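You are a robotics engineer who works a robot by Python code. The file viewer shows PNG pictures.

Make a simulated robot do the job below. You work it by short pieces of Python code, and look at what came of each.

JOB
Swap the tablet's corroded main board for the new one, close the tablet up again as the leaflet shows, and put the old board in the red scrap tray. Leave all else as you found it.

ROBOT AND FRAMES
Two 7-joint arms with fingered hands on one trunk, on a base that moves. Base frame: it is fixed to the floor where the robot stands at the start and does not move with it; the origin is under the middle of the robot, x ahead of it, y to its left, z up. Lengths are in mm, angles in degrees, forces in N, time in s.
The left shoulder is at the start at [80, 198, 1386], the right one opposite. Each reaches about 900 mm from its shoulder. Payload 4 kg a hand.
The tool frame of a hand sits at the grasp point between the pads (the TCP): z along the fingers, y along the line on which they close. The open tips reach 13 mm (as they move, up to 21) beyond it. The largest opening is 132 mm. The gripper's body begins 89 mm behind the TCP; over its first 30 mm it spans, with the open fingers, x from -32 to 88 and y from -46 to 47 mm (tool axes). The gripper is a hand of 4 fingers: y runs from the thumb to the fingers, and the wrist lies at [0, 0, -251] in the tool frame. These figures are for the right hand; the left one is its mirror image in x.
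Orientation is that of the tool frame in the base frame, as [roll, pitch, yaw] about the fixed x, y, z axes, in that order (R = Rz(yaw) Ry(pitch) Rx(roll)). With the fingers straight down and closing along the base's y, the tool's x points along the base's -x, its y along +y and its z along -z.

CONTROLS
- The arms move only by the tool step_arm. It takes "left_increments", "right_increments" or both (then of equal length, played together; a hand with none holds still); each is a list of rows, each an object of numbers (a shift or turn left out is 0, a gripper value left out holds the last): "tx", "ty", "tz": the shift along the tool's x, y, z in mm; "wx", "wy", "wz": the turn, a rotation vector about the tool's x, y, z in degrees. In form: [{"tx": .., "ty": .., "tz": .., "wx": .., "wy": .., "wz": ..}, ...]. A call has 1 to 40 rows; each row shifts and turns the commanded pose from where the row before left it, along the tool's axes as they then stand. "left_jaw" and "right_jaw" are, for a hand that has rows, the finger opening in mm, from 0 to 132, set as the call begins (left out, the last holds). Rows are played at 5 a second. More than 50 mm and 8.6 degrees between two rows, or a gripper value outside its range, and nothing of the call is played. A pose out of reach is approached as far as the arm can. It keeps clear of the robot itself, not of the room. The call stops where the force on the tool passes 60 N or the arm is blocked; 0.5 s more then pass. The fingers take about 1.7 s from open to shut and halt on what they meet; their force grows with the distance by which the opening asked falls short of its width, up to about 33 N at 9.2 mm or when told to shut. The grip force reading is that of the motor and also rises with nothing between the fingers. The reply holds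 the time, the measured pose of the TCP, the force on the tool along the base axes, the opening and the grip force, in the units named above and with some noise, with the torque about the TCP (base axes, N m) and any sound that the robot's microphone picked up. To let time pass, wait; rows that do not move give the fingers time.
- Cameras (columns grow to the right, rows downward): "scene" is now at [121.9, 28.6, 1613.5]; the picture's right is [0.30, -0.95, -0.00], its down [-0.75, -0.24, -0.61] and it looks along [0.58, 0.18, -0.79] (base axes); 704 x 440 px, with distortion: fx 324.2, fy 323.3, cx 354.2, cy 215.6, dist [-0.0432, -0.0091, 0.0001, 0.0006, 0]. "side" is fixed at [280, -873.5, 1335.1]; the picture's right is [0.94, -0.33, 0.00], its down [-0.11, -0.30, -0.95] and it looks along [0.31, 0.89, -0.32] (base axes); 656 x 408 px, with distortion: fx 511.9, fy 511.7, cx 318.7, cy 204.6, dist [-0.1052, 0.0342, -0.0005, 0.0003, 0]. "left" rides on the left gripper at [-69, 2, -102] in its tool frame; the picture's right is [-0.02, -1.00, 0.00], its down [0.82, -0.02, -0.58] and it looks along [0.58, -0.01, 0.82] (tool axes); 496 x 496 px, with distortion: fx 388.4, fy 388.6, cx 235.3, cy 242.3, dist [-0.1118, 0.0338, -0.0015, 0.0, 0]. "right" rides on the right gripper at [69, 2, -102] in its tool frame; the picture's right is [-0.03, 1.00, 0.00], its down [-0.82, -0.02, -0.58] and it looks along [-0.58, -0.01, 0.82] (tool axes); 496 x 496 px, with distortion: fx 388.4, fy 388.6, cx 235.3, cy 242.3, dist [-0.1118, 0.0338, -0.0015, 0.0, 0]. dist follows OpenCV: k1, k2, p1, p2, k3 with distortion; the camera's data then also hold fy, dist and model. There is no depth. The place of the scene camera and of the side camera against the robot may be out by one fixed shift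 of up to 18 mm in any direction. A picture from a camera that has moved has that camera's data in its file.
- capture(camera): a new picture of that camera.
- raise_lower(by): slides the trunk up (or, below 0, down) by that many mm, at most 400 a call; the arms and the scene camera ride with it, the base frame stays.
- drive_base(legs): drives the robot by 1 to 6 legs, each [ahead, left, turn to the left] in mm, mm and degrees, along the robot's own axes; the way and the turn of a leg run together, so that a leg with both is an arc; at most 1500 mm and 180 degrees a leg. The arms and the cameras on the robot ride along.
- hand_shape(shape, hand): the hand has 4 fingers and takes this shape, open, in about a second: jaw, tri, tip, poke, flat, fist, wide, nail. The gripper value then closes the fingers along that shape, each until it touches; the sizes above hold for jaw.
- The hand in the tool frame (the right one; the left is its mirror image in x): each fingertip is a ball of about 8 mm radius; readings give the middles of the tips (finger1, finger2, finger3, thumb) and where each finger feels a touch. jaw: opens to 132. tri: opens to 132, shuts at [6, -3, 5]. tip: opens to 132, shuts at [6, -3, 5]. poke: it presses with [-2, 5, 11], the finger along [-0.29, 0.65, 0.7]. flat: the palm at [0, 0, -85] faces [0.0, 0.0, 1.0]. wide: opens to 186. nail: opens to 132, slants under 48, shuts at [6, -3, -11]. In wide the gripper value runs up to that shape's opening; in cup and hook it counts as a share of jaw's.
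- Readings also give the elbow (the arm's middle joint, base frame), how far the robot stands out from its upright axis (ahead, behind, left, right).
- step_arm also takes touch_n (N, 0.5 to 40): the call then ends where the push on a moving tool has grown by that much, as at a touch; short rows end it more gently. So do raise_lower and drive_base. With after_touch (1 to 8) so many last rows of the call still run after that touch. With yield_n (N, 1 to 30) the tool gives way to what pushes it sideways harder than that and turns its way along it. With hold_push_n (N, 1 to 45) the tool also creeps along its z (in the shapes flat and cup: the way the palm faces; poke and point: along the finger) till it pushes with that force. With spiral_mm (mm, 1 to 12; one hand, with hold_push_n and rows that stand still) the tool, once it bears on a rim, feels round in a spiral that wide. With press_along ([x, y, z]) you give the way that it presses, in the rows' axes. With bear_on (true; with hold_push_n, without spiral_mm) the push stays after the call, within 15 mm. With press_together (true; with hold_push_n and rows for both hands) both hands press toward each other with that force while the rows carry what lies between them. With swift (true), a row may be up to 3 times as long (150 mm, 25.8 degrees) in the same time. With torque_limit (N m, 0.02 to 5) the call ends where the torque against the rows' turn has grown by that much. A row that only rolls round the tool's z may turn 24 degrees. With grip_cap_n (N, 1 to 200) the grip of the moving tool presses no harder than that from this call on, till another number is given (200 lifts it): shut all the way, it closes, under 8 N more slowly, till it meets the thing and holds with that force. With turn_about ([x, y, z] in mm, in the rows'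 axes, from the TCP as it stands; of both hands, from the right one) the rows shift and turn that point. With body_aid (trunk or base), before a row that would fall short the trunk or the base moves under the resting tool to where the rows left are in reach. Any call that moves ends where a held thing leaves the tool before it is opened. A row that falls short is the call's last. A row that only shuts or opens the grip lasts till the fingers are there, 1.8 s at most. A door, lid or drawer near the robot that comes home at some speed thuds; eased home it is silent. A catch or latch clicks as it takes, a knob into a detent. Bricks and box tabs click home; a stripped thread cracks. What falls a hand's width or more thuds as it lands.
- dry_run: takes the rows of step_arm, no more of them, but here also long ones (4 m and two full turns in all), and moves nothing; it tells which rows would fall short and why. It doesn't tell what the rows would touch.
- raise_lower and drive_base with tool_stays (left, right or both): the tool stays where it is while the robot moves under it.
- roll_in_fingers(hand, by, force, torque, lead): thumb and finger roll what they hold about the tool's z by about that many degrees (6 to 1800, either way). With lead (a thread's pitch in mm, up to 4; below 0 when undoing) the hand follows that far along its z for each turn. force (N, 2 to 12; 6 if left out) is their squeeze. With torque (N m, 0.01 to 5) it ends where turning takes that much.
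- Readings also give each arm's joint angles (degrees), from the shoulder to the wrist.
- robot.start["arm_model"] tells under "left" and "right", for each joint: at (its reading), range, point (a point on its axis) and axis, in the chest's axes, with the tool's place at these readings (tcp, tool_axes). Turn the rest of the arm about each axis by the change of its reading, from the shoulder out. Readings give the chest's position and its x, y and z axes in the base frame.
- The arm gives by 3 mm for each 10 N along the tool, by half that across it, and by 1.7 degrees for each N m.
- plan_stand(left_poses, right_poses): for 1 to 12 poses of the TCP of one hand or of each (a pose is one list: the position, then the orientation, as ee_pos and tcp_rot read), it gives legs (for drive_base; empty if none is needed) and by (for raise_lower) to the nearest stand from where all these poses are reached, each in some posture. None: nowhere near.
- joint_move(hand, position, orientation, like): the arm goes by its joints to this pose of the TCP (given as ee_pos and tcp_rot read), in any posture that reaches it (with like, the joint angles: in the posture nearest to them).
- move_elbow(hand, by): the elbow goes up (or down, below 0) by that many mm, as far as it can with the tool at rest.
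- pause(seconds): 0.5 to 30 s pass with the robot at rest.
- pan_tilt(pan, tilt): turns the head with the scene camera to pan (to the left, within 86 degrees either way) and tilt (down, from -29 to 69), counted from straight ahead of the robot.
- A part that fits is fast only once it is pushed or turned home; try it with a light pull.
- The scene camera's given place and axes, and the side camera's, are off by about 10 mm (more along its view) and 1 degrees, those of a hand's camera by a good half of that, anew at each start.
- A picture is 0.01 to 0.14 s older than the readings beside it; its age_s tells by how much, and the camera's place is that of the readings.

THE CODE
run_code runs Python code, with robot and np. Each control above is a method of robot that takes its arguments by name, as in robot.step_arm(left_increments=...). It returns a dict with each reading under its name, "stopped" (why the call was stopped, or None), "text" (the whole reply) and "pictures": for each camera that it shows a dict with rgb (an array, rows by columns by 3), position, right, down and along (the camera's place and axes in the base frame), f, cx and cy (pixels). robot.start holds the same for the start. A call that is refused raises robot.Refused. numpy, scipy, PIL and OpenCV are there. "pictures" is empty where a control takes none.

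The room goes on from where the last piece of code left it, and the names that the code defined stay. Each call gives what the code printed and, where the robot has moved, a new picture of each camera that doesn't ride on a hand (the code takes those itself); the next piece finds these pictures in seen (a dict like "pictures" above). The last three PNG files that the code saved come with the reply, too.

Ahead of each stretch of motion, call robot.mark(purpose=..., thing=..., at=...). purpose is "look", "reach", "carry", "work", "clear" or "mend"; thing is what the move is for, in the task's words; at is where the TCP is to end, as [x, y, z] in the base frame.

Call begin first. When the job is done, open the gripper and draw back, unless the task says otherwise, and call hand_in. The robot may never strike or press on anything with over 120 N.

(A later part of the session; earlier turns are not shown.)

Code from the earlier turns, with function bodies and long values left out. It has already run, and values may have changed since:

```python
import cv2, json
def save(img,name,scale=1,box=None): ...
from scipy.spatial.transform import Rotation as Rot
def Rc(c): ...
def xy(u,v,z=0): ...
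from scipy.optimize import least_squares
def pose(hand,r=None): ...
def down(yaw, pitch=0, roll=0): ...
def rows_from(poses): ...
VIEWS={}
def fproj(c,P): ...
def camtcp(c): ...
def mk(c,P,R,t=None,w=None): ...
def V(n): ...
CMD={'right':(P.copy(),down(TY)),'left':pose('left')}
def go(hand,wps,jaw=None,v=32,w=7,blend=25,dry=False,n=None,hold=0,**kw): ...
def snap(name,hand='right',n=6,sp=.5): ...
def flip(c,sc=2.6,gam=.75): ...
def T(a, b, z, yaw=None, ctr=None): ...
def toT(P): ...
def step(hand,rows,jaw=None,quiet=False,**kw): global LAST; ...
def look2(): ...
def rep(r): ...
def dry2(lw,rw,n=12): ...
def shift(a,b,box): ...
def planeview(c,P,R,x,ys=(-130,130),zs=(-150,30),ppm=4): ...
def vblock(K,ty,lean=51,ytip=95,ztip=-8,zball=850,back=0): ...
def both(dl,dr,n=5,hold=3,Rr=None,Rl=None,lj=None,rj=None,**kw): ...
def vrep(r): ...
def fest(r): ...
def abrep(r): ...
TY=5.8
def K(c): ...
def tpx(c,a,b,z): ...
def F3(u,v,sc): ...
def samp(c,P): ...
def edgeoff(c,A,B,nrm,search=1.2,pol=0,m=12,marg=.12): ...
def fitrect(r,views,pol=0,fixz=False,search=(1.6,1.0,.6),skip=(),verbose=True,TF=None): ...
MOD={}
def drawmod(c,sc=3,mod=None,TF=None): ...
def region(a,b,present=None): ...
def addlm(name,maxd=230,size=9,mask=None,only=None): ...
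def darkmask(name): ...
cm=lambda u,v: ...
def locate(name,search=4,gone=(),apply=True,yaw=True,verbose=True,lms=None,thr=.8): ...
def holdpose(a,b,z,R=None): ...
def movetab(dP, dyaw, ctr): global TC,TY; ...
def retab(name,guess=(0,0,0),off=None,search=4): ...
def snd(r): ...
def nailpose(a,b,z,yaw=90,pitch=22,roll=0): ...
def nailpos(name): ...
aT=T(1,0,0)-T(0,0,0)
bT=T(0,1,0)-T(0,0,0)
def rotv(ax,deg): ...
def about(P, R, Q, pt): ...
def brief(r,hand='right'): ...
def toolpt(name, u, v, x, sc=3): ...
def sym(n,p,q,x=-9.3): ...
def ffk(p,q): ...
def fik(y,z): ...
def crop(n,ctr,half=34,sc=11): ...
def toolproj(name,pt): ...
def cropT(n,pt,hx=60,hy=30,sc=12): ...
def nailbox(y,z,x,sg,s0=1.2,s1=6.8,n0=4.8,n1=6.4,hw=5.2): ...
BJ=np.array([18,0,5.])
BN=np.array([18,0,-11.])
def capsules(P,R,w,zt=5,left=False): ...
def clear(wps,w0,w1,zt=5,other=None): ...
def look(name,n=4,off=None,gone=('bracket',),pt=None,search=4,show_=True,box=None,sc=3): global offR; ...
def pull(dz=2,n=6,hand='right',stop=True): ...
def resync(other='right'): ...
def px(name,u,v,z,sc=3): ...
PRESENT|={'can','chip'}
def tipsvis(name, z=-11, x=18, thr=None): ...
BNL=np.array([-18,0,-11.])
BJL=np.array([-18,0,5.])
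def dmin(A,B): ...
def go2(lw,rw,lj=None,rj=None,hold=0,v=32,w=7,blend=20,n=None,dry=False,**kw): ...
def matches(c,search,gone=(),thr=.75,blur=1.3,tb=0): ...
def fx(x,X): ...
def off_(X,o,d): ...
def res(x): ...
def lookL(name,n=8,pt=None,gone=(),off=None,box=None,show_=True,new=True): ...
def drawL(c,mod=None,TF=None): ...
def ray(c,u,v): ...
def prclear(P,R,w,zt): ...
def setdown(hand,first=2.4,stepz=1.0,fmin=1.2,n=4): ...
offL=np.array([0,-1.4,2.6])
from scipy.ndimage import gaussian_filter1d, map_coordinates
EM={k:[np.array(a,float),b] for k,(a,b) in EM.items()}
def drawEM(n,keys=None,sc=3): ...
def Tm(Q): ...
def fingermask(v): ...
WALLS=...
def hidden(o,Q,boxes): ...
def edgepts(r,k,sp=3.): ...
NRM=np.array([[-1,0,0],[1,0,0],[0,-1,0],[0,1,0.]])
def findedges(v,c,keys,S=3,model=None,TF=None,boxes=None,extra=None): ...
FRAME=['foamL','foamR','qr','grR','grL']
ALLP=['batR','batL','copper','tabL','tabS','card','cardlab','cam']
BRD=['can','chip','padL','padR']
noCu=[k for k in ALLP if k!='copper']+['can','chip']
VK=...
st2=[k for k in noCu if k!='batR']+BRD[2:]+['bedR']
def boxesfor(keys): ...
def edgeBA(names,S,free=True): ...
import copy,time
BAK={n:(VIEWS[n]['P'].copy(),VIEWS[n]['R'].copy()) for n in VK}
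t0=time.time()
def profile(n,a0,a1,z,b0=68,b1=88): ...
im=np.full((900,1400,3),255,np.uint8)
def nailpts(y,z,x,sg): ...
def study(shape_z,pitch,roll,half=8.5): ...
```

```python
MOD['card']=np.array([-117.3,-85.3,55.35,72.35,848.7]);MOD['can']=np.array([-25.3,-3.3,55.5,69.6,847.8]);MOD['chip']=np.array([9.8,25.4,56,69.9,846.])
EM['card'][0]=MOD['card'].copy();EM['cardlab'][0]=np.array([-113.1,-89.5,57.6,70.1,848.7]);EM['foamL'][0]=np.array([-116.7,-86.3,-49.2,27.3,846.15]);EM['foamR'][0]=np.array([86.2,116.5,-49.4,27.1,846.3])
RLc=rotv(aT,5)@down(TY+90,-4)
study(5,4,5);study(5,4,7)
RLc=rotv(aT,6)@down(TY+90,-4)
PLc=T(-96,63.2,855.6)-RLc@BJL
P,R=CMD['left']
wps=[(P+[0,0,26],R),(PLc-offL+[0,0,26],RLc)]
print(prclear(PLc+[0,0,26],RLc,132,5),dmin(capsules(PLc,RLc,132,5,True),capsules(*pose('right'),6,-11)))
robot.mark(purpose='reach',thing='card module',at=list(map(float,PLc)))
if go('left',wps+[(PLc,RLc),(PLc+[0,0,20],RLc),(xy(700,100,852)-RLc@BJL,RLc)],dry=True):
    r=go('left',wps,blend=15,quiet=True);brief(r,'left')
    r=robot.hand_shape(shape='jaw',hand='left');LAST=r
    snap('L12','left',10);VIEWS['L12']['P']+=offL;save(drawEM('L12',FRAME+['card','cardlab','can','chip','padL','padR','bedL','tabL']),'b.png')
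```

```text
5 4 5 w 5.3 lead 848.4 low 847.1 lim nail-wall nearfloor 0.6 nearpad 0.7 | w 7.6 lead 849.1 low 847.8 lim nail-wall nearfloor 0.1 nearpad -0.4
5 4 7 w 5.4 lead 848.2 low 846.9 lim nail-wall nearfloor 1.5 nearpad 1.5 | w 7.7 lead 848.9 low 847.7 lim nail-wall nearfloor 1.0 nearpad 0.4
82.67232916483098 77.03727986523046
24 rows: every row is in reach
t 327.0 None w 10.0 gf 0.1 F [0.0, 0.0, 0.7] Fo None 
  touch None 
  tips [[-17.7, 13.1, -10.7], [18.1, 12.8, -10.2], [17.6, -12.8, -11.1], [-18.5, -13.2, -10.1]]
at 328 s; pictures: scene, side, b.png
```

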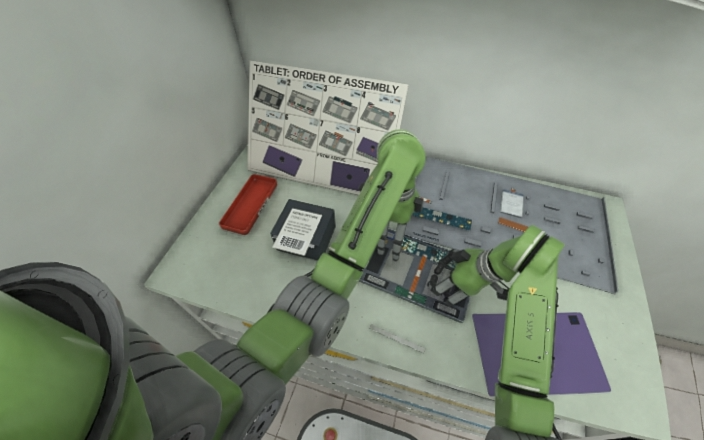

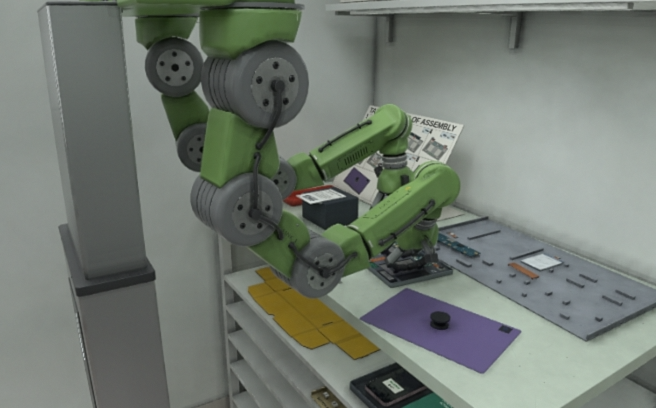

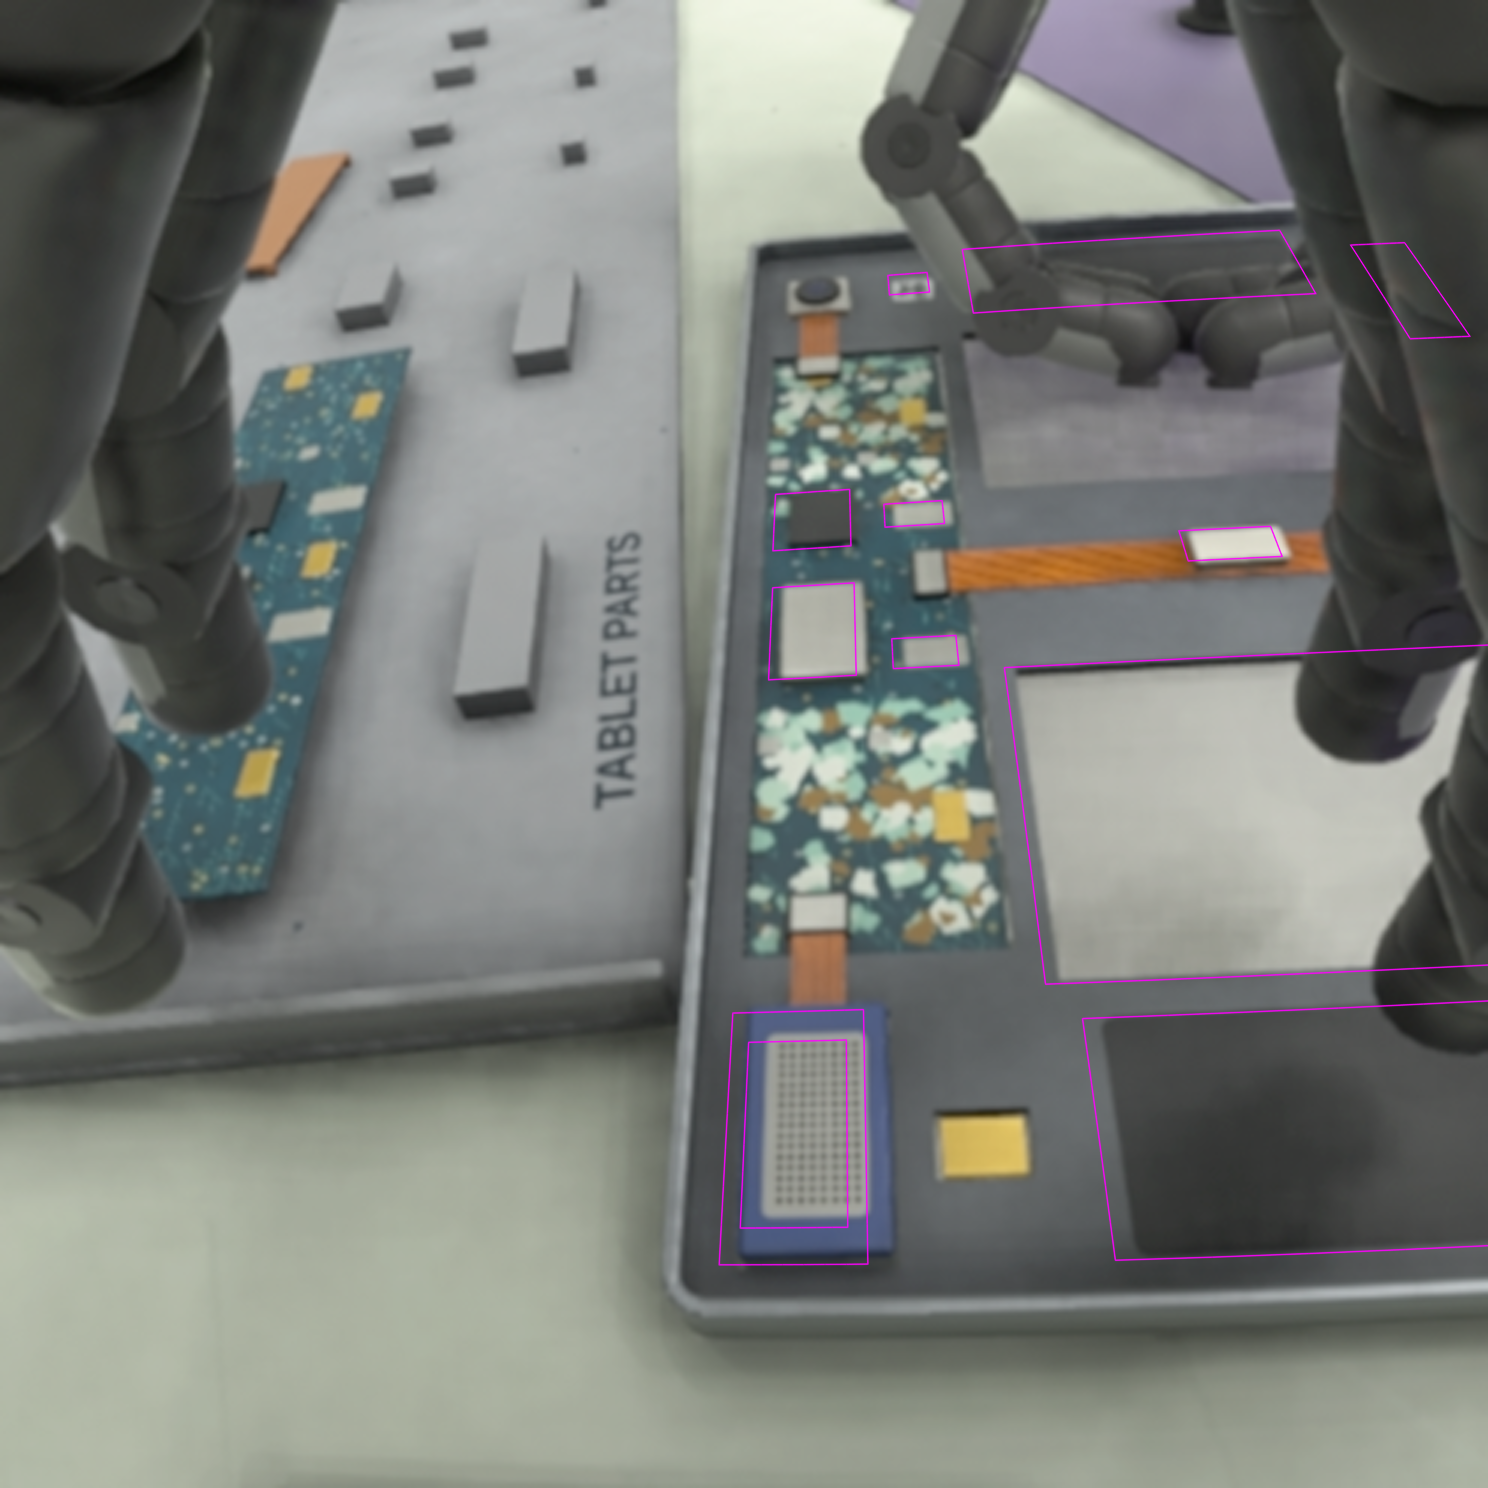

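```python
EM['sock']=[np.array([-105,-97.5,38.3,48.9,846.15]),'pocket']
def nowkeys():
    k=FRAME+[x for x in('batR','batL','copper','tabL','tabS','card','cam','can','chip') if x in PRESENT]
    if 'card' in PRESENT:k.append('cardlab')
    if 'board' in PRESENT and 'bracket' not in PRESENT:k+=['padL','padR']
    if 'copper' in PRESENT:k=[x for x in k if x not in('can','chip')]
    k+=[b for b,p in(('bedR','batR'),('bedL','batL')) if p not in PRESENT]
    return k+[b for b,p in(('pkCard','card'),('pkCam','cam'),('pkBoard','board')) if p not in PRESENT and b in EM]
def locE(name,keys=None,Ss=(6,3,2,1.5),extra=None,verbose=True,skip=(),rp=(3,3,.7)):
    v=VIEWS[name];keys=[k for k in(keys or nowkeys()) if k not in skip];R0=camtcp(v)[1];P0=v['P'].copy();x=np.r_[0,0,0,np.degrees(Rot.from_matrix(v['R']@R0.T).as_rotvec())]
    cam=lambda x:mk(v,P0+x[:3],Rot.from_rotvec(np.radians(x[3:])).as_matrix()@R0)
    for S in Ss:
        ob=findedges(v,cam(x),keys,S,boxes=boxesfor(keys),extra=extra)
        if len(ob)<6:print('locE few');return
        X=Tm(np.array([o[2] for o in ob]));p=np.array([o[3] for o in ob]);nr=np.array([o[4] for o in ob]);w=np.array([o[5] for o in ob]);w2=np.ones(len(w))
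        e_=lambda x:((fproj(cam(x),X)-p)*nr).sum(1)
        for sc in(S/2,S/4,.4,.4):
            r=least_squares(lambda x:np.r_[e_(x)*w*w2,x[:3]*.05,x[3:]*rp],x,max_nfev=8);x=r.x;w2=1/np.sqrt(1+(e_(x)/max(sc,.4))**2)
    v['P']=P0+x[:3];v['R']=Rot.from_rotvec(np.radians(x[3:])).as_matrix()@R0
    e=e_(x)
    if verbose:print('locE',name,'n',len(e),'inl',(abs(e)<.6).sum(),'med %.2f'%np.median(abs(e)),'vis-cmd',np.round(v['P']-v['P0'],2),'rot',np.round(x[3:],2),'sd',np.round(np.sqrt(np.diag(np.linalg.inv(r.jac.T@r.jac)))*.3,2)[[0,1,2,5]])
    return v['P']-v['P0']
oL=lookL('L12',new=False,off=offL+[2,0,0],show_=False)
oL=locE('L12',Ss=(3,2,1.5));v=VIEWS['L12'];print(toT(v['P']+v['R']@BJL))
save(drawEM('L12',nowkeys()+['sock']),'b.png',1,(600,200,1488,1400))
```

```text
lookL L12 44 42 med 0.33 vis-cmd [ 1.57  0.36  4.45 -0.23] sd [0.11 0.2  0.17 0.06]
locE L12 n 206 inl 158 med 0.32 vis-cmd [2.37 0.5  3.72] rot [-0.32  0.26 -0.4 ] sd [0.06 0.05 0.13 0.02]
[-97.67  65.83 882.63]
at 328 s; pictures: b.png
```

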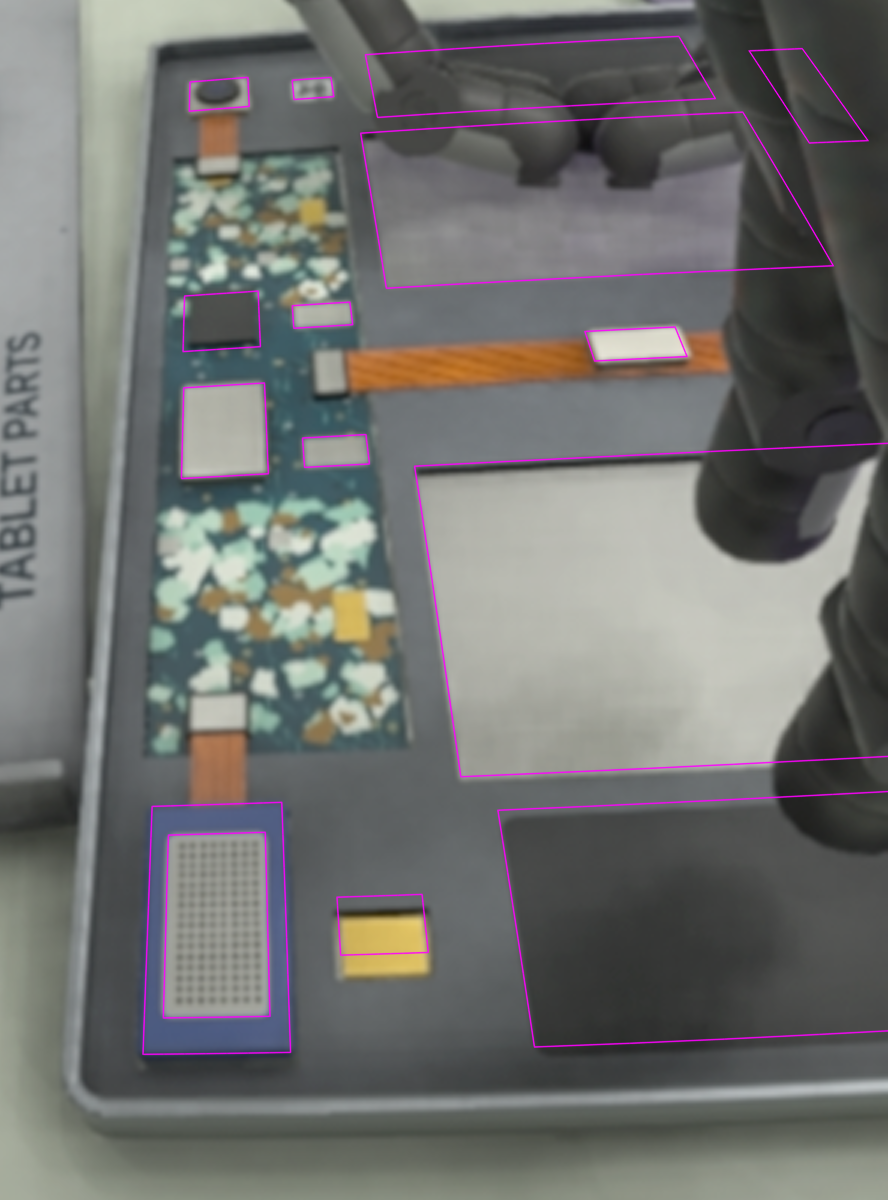

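```python
EM['sock'][0][:4]=[-107.4,-99.5,38.3,49.2]
offL=oL.copy()
PLc=T(-96,63.15,856.0)-RLc@BJL
r=go('left',[(PLc-offL+[0,0,20],RLc),(PLc-offL+[0,0,5],RLc)],n=11,hold=3,jaw=7.6,quiet=True);brief(r,'left')
def lk(name,hand,off,pt,box=None,n=8,Ss=(6,3,2,1.5),draw=(),**kw):
    snap(name,hand,n);v=VIEWS[name];v['P']=v['P0']+off;o=locE(name,Ss=Ss,**kw)
    print('  point',np.round(toT(v['P']+v['R']@pt),2));save(drawEM(name,nowkeys()+list(draw)),'b.png' if hand=='left' else 'a.png',1,box);return v['P']-v['P0']
oL=lk('L13','left',offL,BJL,box=(200,300,1400,1400))
```

```text
t 333.3 None w 7.7 gf 0.0 F [0.1, 0.19, 0.0] Fo [0.51, -0.1, 17.37] 
  touch None 
  tips [[-17.7, 10.4, 5.4], [17.9, 12.6, 4.8], [18.0, -12.5, 5.4], [-18.2, -11.7, 5.1]]
locE L13 n 121 inl 99 med 0.27 vis-cmd [2.22 0.71 3.37] rot [-0.45  0.06 -0.45] sd [0.04 0.06 0.11 0.02]
  point [-96.17  63.16 860.52]
at 333 s; pictures: scene, side, b.png
```

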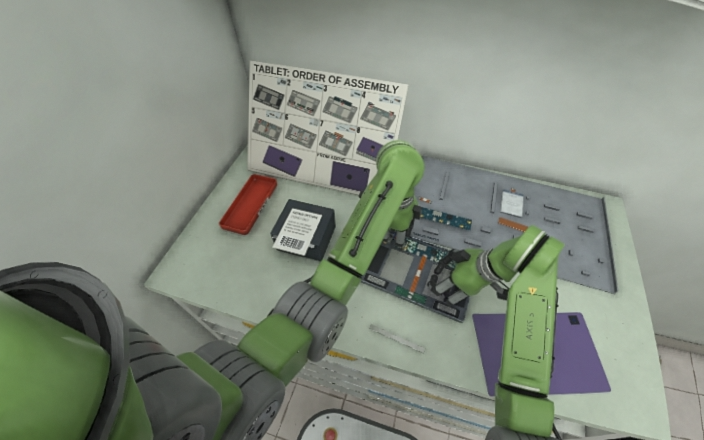

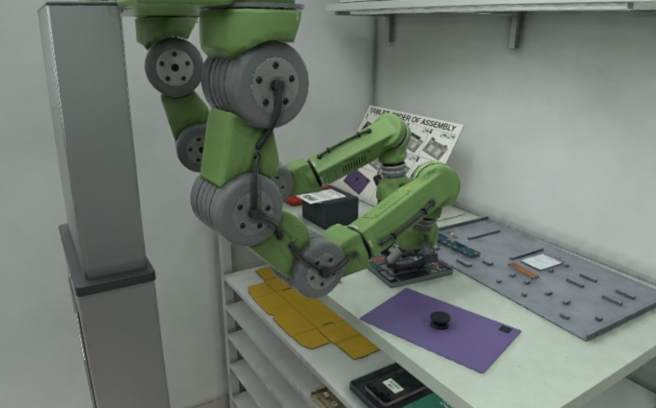

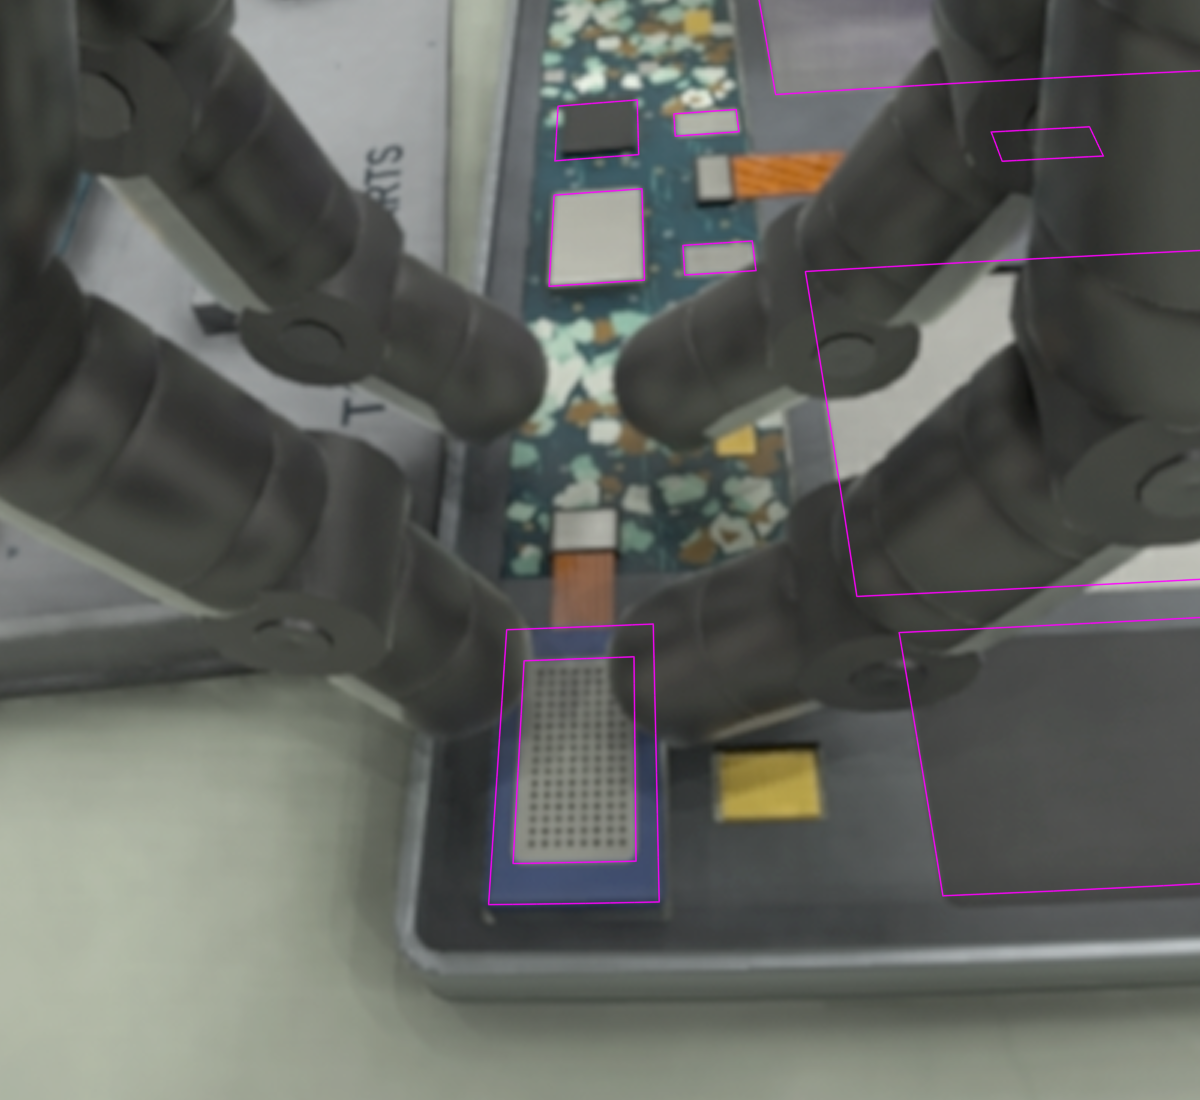

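```python
offL=oL.copy();P,R=CMD['left']
r=go('left',[(P+[0,0,-6.6],R)],n=4,hold=3,quiet=True);brief(r,'left')
oL=lk('L14','left',offL+[0,0,1.2],BJL,box=(400,800,1200,1300),Ss=(4,2,1.5))
def touchT(name,r):
    v=VIEWS[name]
    for t in r.get(v['hand']+'_touch') or []:
        if t is not None:print('   touch at',np.round(toT(v['P']+v['R']@np.array(t)),1))
touchT('L14',r)
```

```text
t 334.9 None w 8.2 gf 0.0 F [-3.5, -0.53, 7.24] Fo [2.28, 1.0, 16.6] 
  touch [[-18.9, 9.6, 12.1], None, None, None] 
  tips [[-18.3, 12.1, 4.9], [17.9, 12.6, 4.8], [18.0, -12.5, 5.4], [-18.2, -11.7, 5.1]]
locE L14 n 84 inl 53 med 0.46 vis-cmd [2.32 0.17 5.82] rot [ 0.42  0.1  -0.32] sd [0.04 0.06 0.14 0.02]
  point [-95.76  63.16 856.72]
   touch at [-96.3  54.4 848.6]
at 335 s; pictures: scene, side, b.png
```

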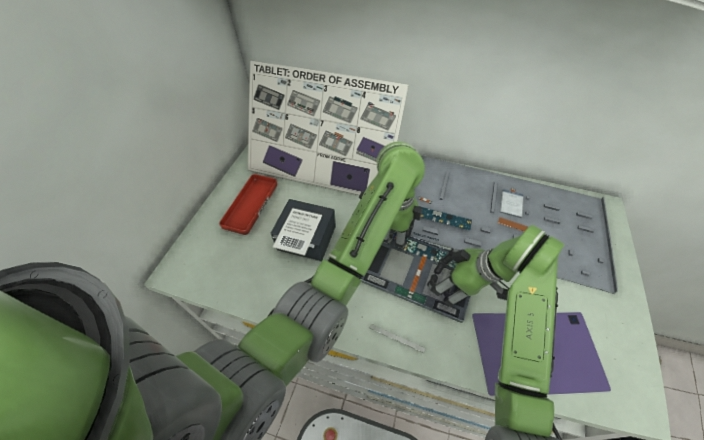

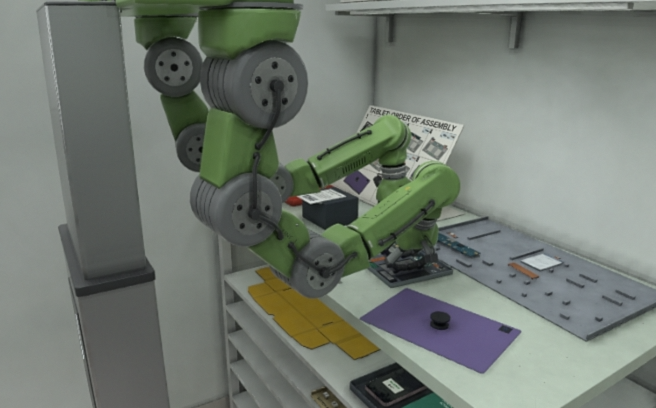

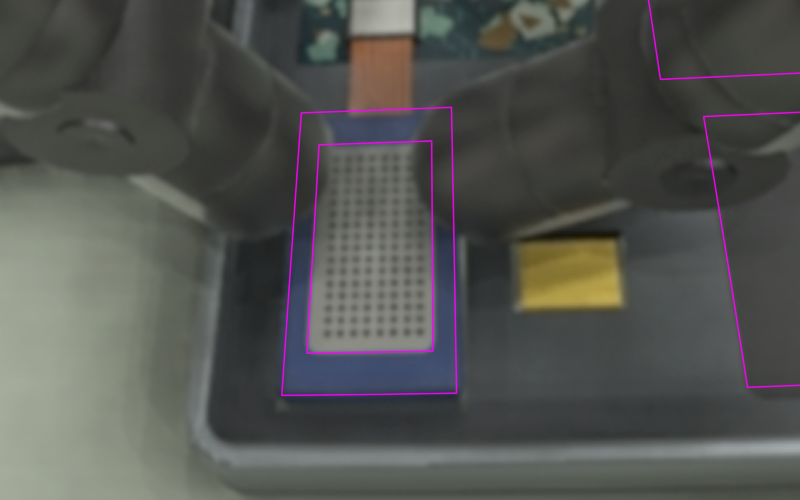

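```python
for ro in(5,8,10):study(5,25,ro)
RLc=rotv(aT,8)@down(TY+90,-25)
PLc=T(-97,62.7,856.9)-RLc@BJL
print(prclear(PLc,RLc,8,5))
P,R=CMD['left']
robot.mark(purpose='reach',thing='card module',at=list(map(float,PLc)))
Pm,Rm=about(P+[0,0,7],R,RLc@R.T,BJL)
r=go('left',[(P+[0,0,5],R),(PLc-offL+[0,0,5.5],RLc)],n=7,blend=3,hold=3,quiet=True);brief(r,'left')
oL=lk('L15','left',offL,BJL,box=(200,500,1400,1400))
```

```text
5 25 5 w 5.6 lead 848.8 low 847.6 lim nail-wall nearfloor 0.2 nearpad -0.7 | w 7.9 lead 849.4 low 848.2 lim nail-wall nearfloor -0.2 nearpad -1.8
5 25 8 w 5.9 lead 848.5 low 847.4 lim nail-wall nearfloor 1.4 nearpad 0.4 | w 8.3 lead 849.2 low 848.1 lim nail-wall nearfloor 1.0 nearpad -0.7
5 25 10 w 6.2 lead 848.3 low 847.2 lim nail-wall nearfloor 2.3 nearpad 1.2 | w 8.5 lead 849.1 low 848.0 lim nail-wall nearfloor 2.0 nearpad 0.0
22.763796708315397
t 337.0 None w 7.8 gf 0.1 F [0.02, 0.2, -0.1] Fo [0.57, -0.21, 17.19] 
  touch None 
  tips [[-18.3, 12.1, 4.9], [17.9, 12.6, 4.8], [18.0, -12.5, 5.4], [-18.2, -11.7, 5.1]]
locE L15 n 83 inl 59 med 0.37 vis-cmd [2.21 0.68 3.31] rot [-0.49  0.05 -0.35] sd [0.06 0.11 0.12 0.02]
  point [-96.87  62.74 862.22]
at 337 s; pictures: scene, side, b.png
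```

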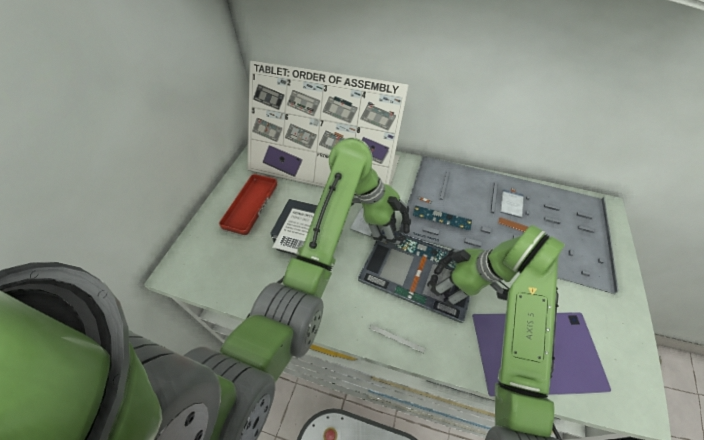

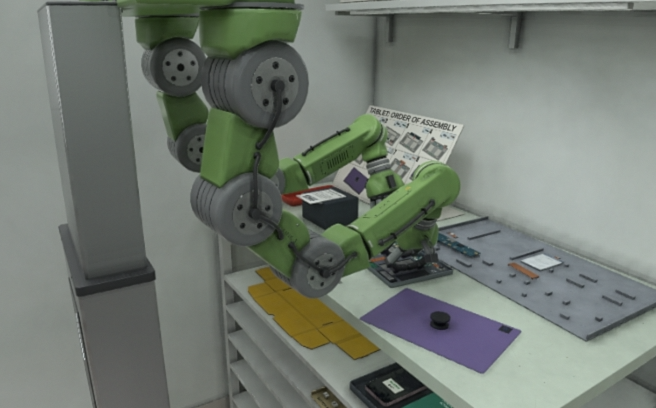

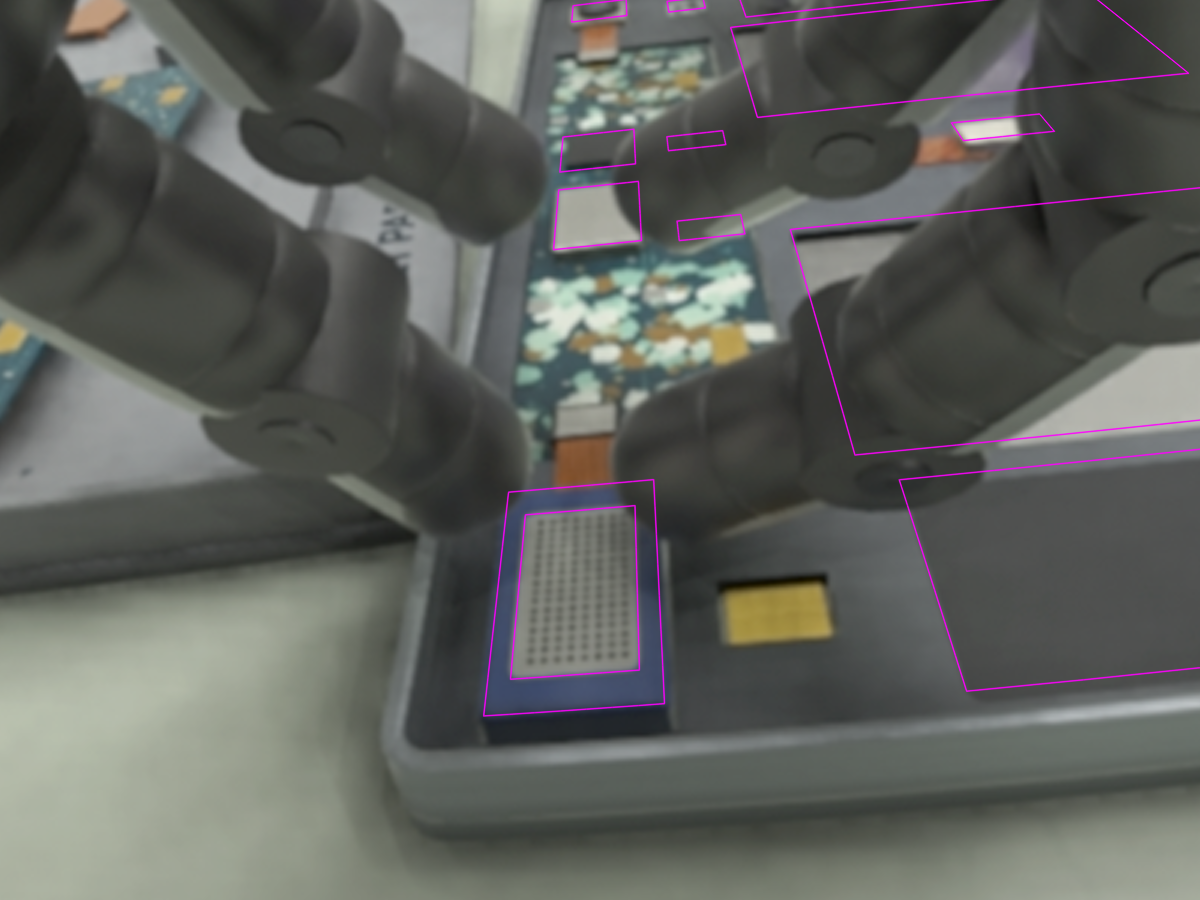

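```python
offL=oL.copy();P,R=CMD['left']
r=go('left',[(P+[0,0,-8.3]-bT*.1,R)],n=5,hold=3,quiet=True);brief(r,'left')
oL=lk('L16','left',offL+[0,0,2.5],BJL,box=(400,800,1200,1300),Ss=(4,2,1.5));touchT('L16',r)
```

```text
t 338.7 None w 7.8 gf 0.0 F [-3.28, -1.67, 9.14] Fo [2.18, 0.85, 16.6] 
  touch [[-22.3, 9.7, 12.3], None, None, None] 
  tips [[-17.8, 11.1, 5.3], [17.9, 12.6, 4.8], [18.0, -12.5, 5.4], [-17.7, -11.4, 5.4]]
locE L16 n 63 inl 50 med 0.21 vis-cmd [1.9  0.49 6.21] rot [-0.05  0.02 -0.36] sd [0.05 0.11 0.11 0.02]
  point [-96.82  62.33 856.96]
   touch at [-97.7  53.9 847.2]
at 339 s; pictures: scene, side, b.png
```

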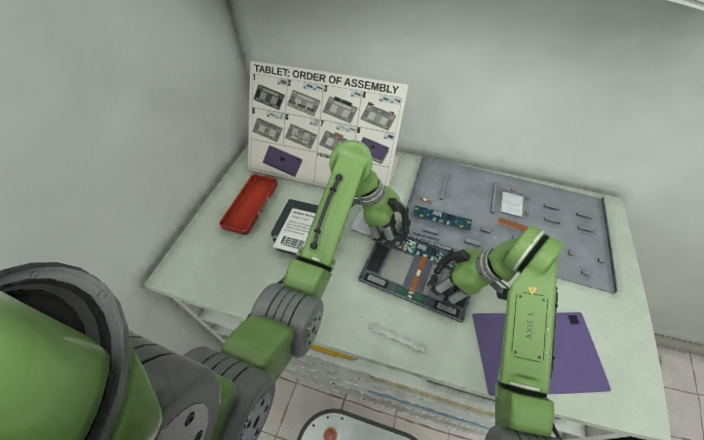

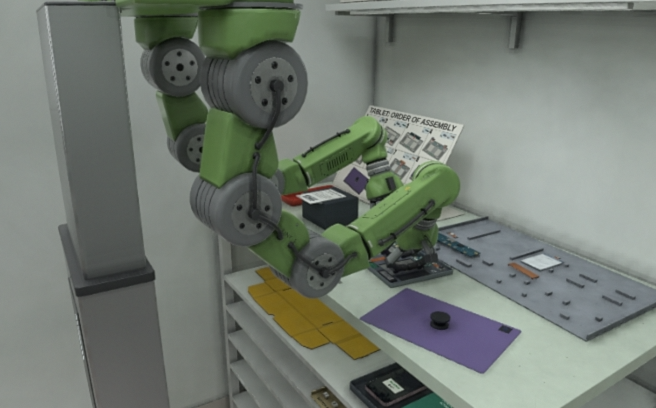

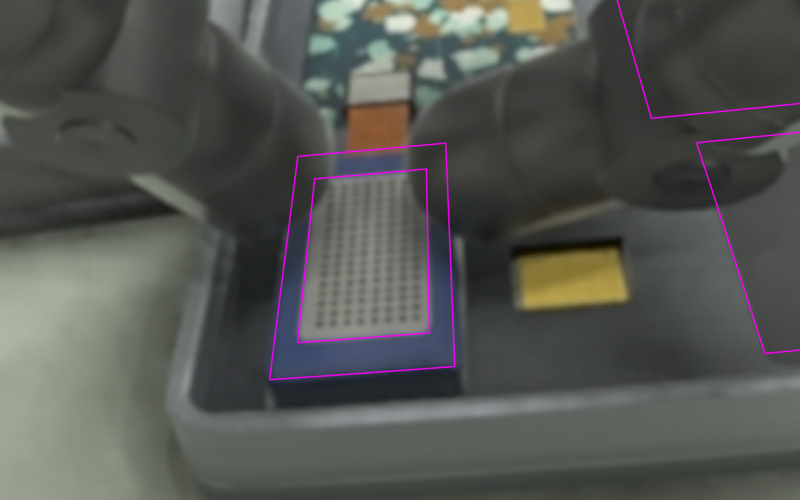

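```python
P,R=CMD['left']
P2,R2=about(P,R,rotv(aT,-4),[-22,10,13])
r=go('left',[(P2+[0,0,.6],R2)],n=3,hold=3,quiet=True);brief(r,'left')
oL=lk('L17','left',offL+[0,0,2.5],BJL,box=(400,800,1200,1300),Ss=(4,2,1.5));touchT('L17',r)
```

```text
t 340.0 None w 7.0 gf 0.1 F [-3.23, -0.48, 8.98] Fo [2.12, 0.22, 16.72] 
  touch [[-21.6, 9.5, 12.4], None, None, [-23.3, -14.0, 11.2]] 
  tips [[-17.9, 12.4, 5.2], [17.9, 12.6, 4.8], [18.0, -12.5, 5.4], [-17.7, -11.4, 5.4]]
locE L17 n 61 inl 52 med 0.23 vis-cmd [2.59 1.43 7.36] rot [ 0.06  0.03 -0.49] sd [0.05 0.11 0.11 0.02]
  point [-97.74  63.81 858.12]
   touch at [-98.   54.9 849.3]
   touch at [-99.9  78.3 851.3]
at 340 s; pictures: scene, side, b.png
```

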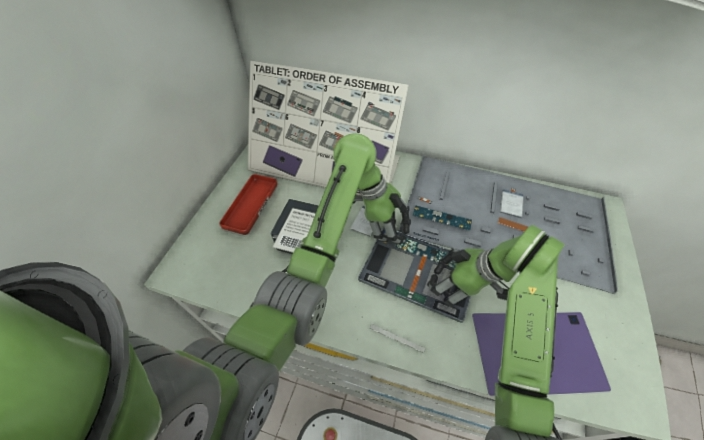

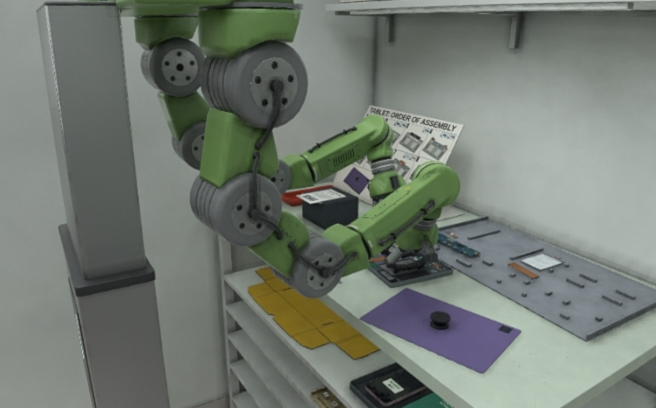

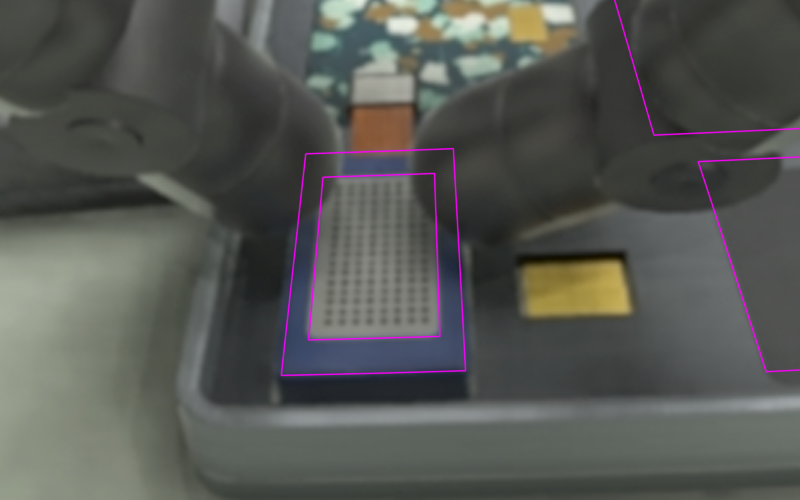

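```python
print(BJL,BNL,BJ,BN)
print(CMD)
print(LAST['text'])
snap('L18','left',8)
v=VIEWS['L18'];print(v.keys())
from PIL import Image
Image.fromarray(flip(v['rgb']) if False else np.clip(v['rgb'],0,255).astype(np.uint8)[::-1,::-1]).resize((1488,1488),Image.BICUBIC).save('b.png')
```

```text
[-18.   0.   5.] [-18.   0. -11.] [18.  0.  5.] [ 18.   0. -11.]
{'right': (array([806.28,  51.11, 838.51]), array([[-0.02, -1.  ,  0.01],
       [-0.88,  0.03,  0.47],
       [-0.47, -0.  , -0.88]])), 'left': (array([864.35, 186.74, 862.81]), array([[ 0.04, -0.99,  0.1 ],
       [-0.91, -0.08, -0.42],
       [ 0.42, -0.07, -0.9 ]]))}
time_s: 340.0
left_ee_pos: [866.6, 187.0, 868.8]
left_tcp_rot: [-175.5, -24.7, -87.2]
left_ft_force: [-2.3, -0.7, 8.3]
left_mean force: [-3.23, -0.48, 8.98]
left_ft_torque: [0.12, 0.13, 0.09]
left_grip_width: 7.0
left_grip_force: 0.1
left_shape: jaw
left_fingertips: [[-17.9, 12.4, 5.2], [17.9, 12.6, 4.8], [18.0, -12.5, 5.4], [-17.7, -11.4, 5.4]]
left_touch: [[-21.6, 9.5, 12.4], -, -, [-23.3, -14.0, 11.2]]
left_joint angles: [-2.3, 15.4, 31.7, 62.7, 76.3, -134.7, -126.9]
left_elbow: [548.5, 244.1, 1024.7]
right_ee_pos: [808.2, 51.9, 847.7]
right_tcp_rot: [-179.1, 27.9, -91.2]
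right_ft_force: [1.8, 0.0, 16.0]
right_mean force: [2.12, 0.22, 16.72]
right_ft_torque: [-0.38, -0.02, 0.06]
right_grip_width: 5.9
right_grip_force: 0.8
right_shape: nail
right_fingertips: [[18.2, 6.9, -15.6], [-18.5, 10.1, -11.5], [-18.4, -9.5, -11.5], [17.6, -8.0, -13.4]]
right_touch: [[23.1, 8.3, -7.6], -, -, [22.4, -9.1, -8.0]]
right_joint angles: [-5.1, -11.8, 44.2, 79.4, 162.5, 125.3, -18.5]
right_elbow: [519.6, -152.9, 990.9]
left joints allow a turn about the tool's z of: [50.0, -320.0]
trunk travel left (down, up): [-686.0, 154.0]
robot x, y, heading: [319.0, 3.3, 11.5]
stands out: [632.0, 275.0, 275.0, 275.0]
chest position: [316.8, 3.9, 1276.2]
chest axes: [[0.9802, 0.1979, 0.0005], [-0.1979, 0.9802, -0.0001], [-0.0005, 0.0, 1.0]]
head pan, tilt: [17.4, 52.2]
dict_keys(['position', 'right', 'down', 'along', 'f', 'cx', 'cy', 'fy', 'dist', 'model', 'age_s', 'rgb', 'hand', 'tcp', 'P0', 'P', 'R', 'sp', 'w', 'tips'])
at 340 s; pictures: b.png
```

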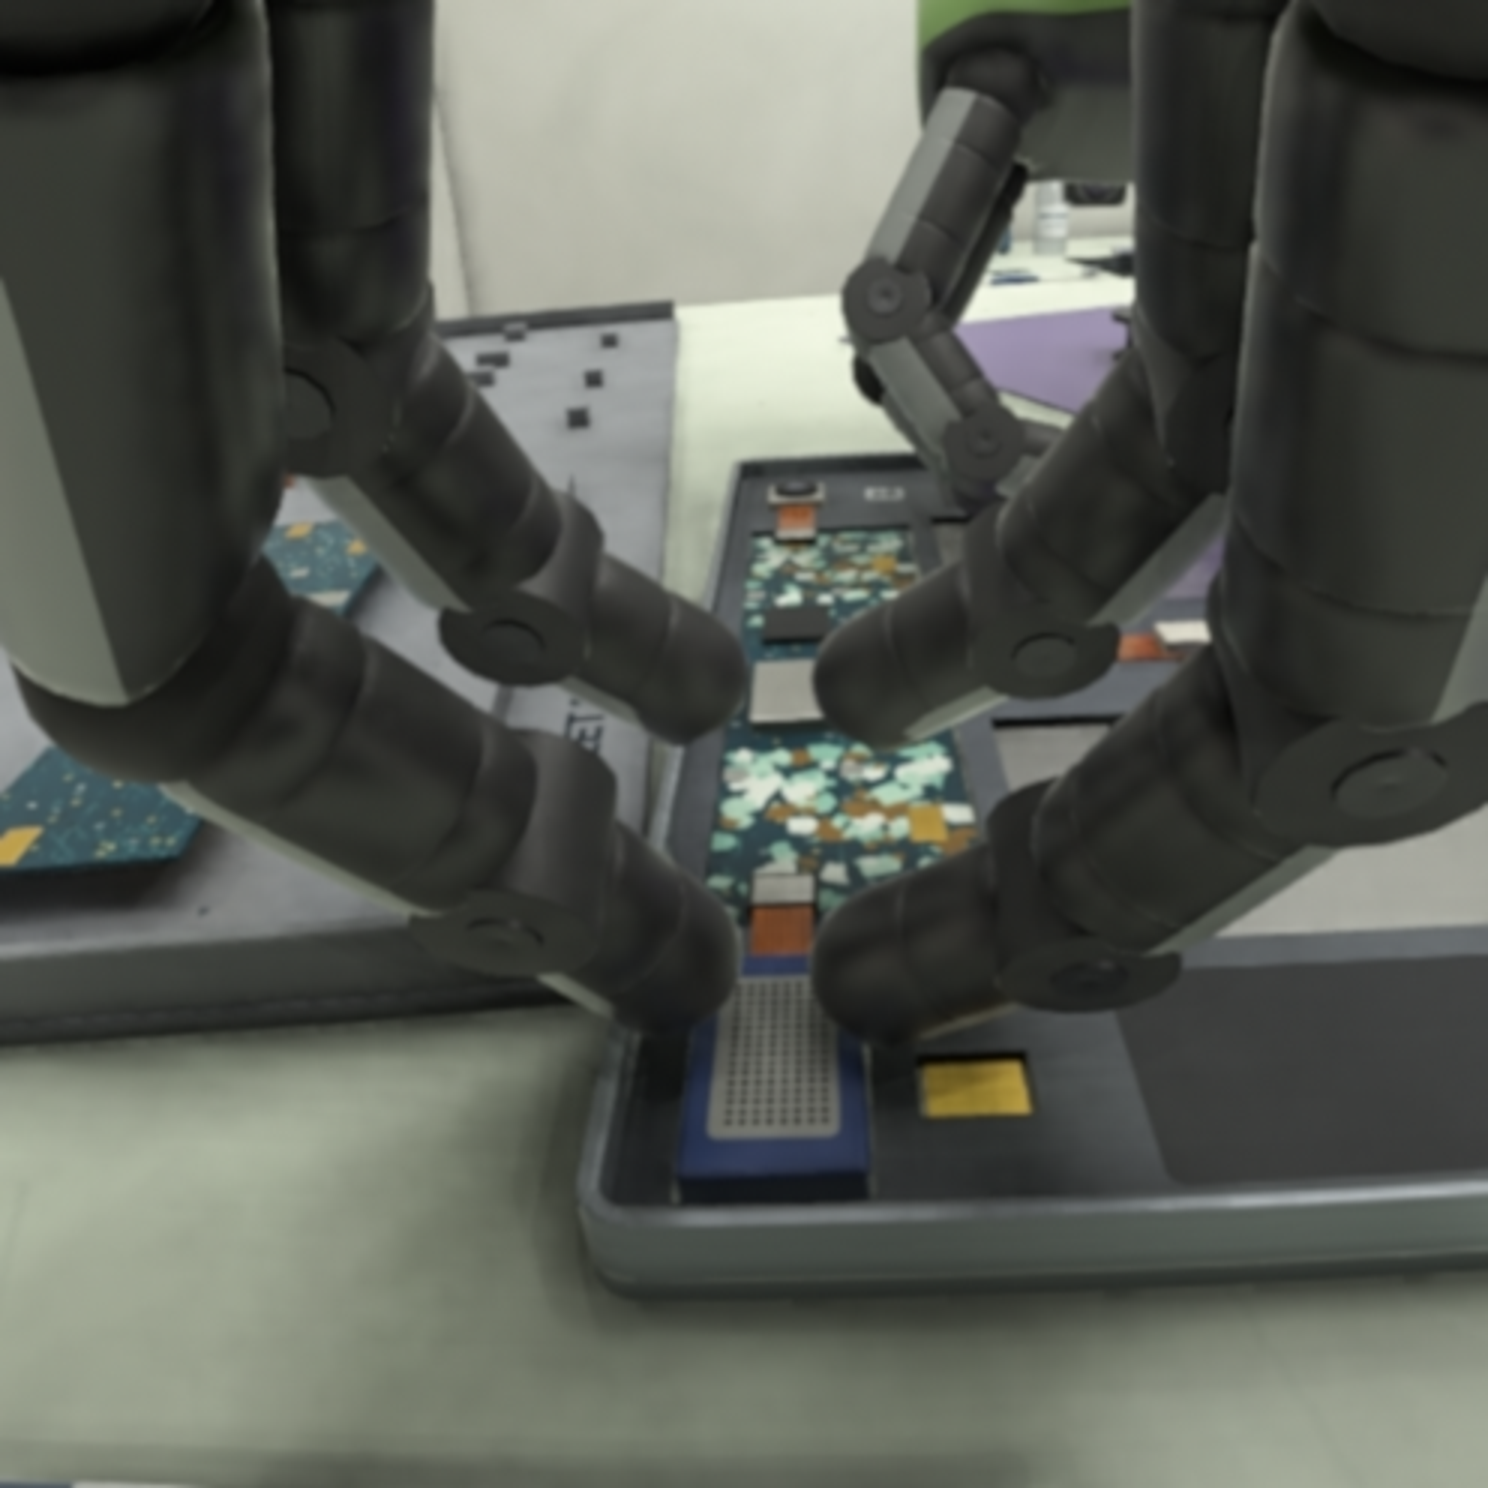

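```python
P,R=CMD['left']
r=go('left',[(P-1.3*bT+[0,0,1.5],R)],n=2,hold=0,quiet=True) if False else None
rows=rows_from([(P,R),(P-0.7*bT+[0,0,2.0],R),(P-1.4*bT+[0,0,1.5],R),(P-1.4*bT+[0,0,0],R)])+[{'tz':0.}]*3
r=step('left',rows,quiet=True);brief(r,'left')
offL=lk('L19','left',offL,BJL,box=(400,750,1150,1350));touchT('L19',r)
v=VIEWS['L19']
for t in r['left_fingertips']:print(np.round(toT(v['P']+v['R']@np.array(t)),1))
```

```text
t 341.3 None w 7.6 gf 0.0 F [-1.78, -0.71, 6.49] Fo [1.42, 0.55, 17.11] 
  touch [[-22.6, 10.1, 14.6], None, None, [-21.9, -15.9, 11.1]] 
  tips [[-17.8, 12.1, 4.9], [17.9, 12.6, 4.8], [18.0, -12.5, 5.4], [-17.7, -11.4, 5.4]]
locE L19 n 54 inl 39 med 0.35 vis-cmd [2.13 4.85 6.16] rot [-0.2   0.23 -0.26] sd [0.04 0.14 0.13 0.02]
  point [-101.13   62.18  856.85]
   touch at [-101.3   52.8  845.6]
   touch at [-102.    78.5  850.8]
[-101.1   50.1  856.2]
[-68.8  48.4 871.3]
[-68.3  73.5 872.5]
[-100.6   73.6  857.4]
at 341 s; pictures: scene, side, b.png
```

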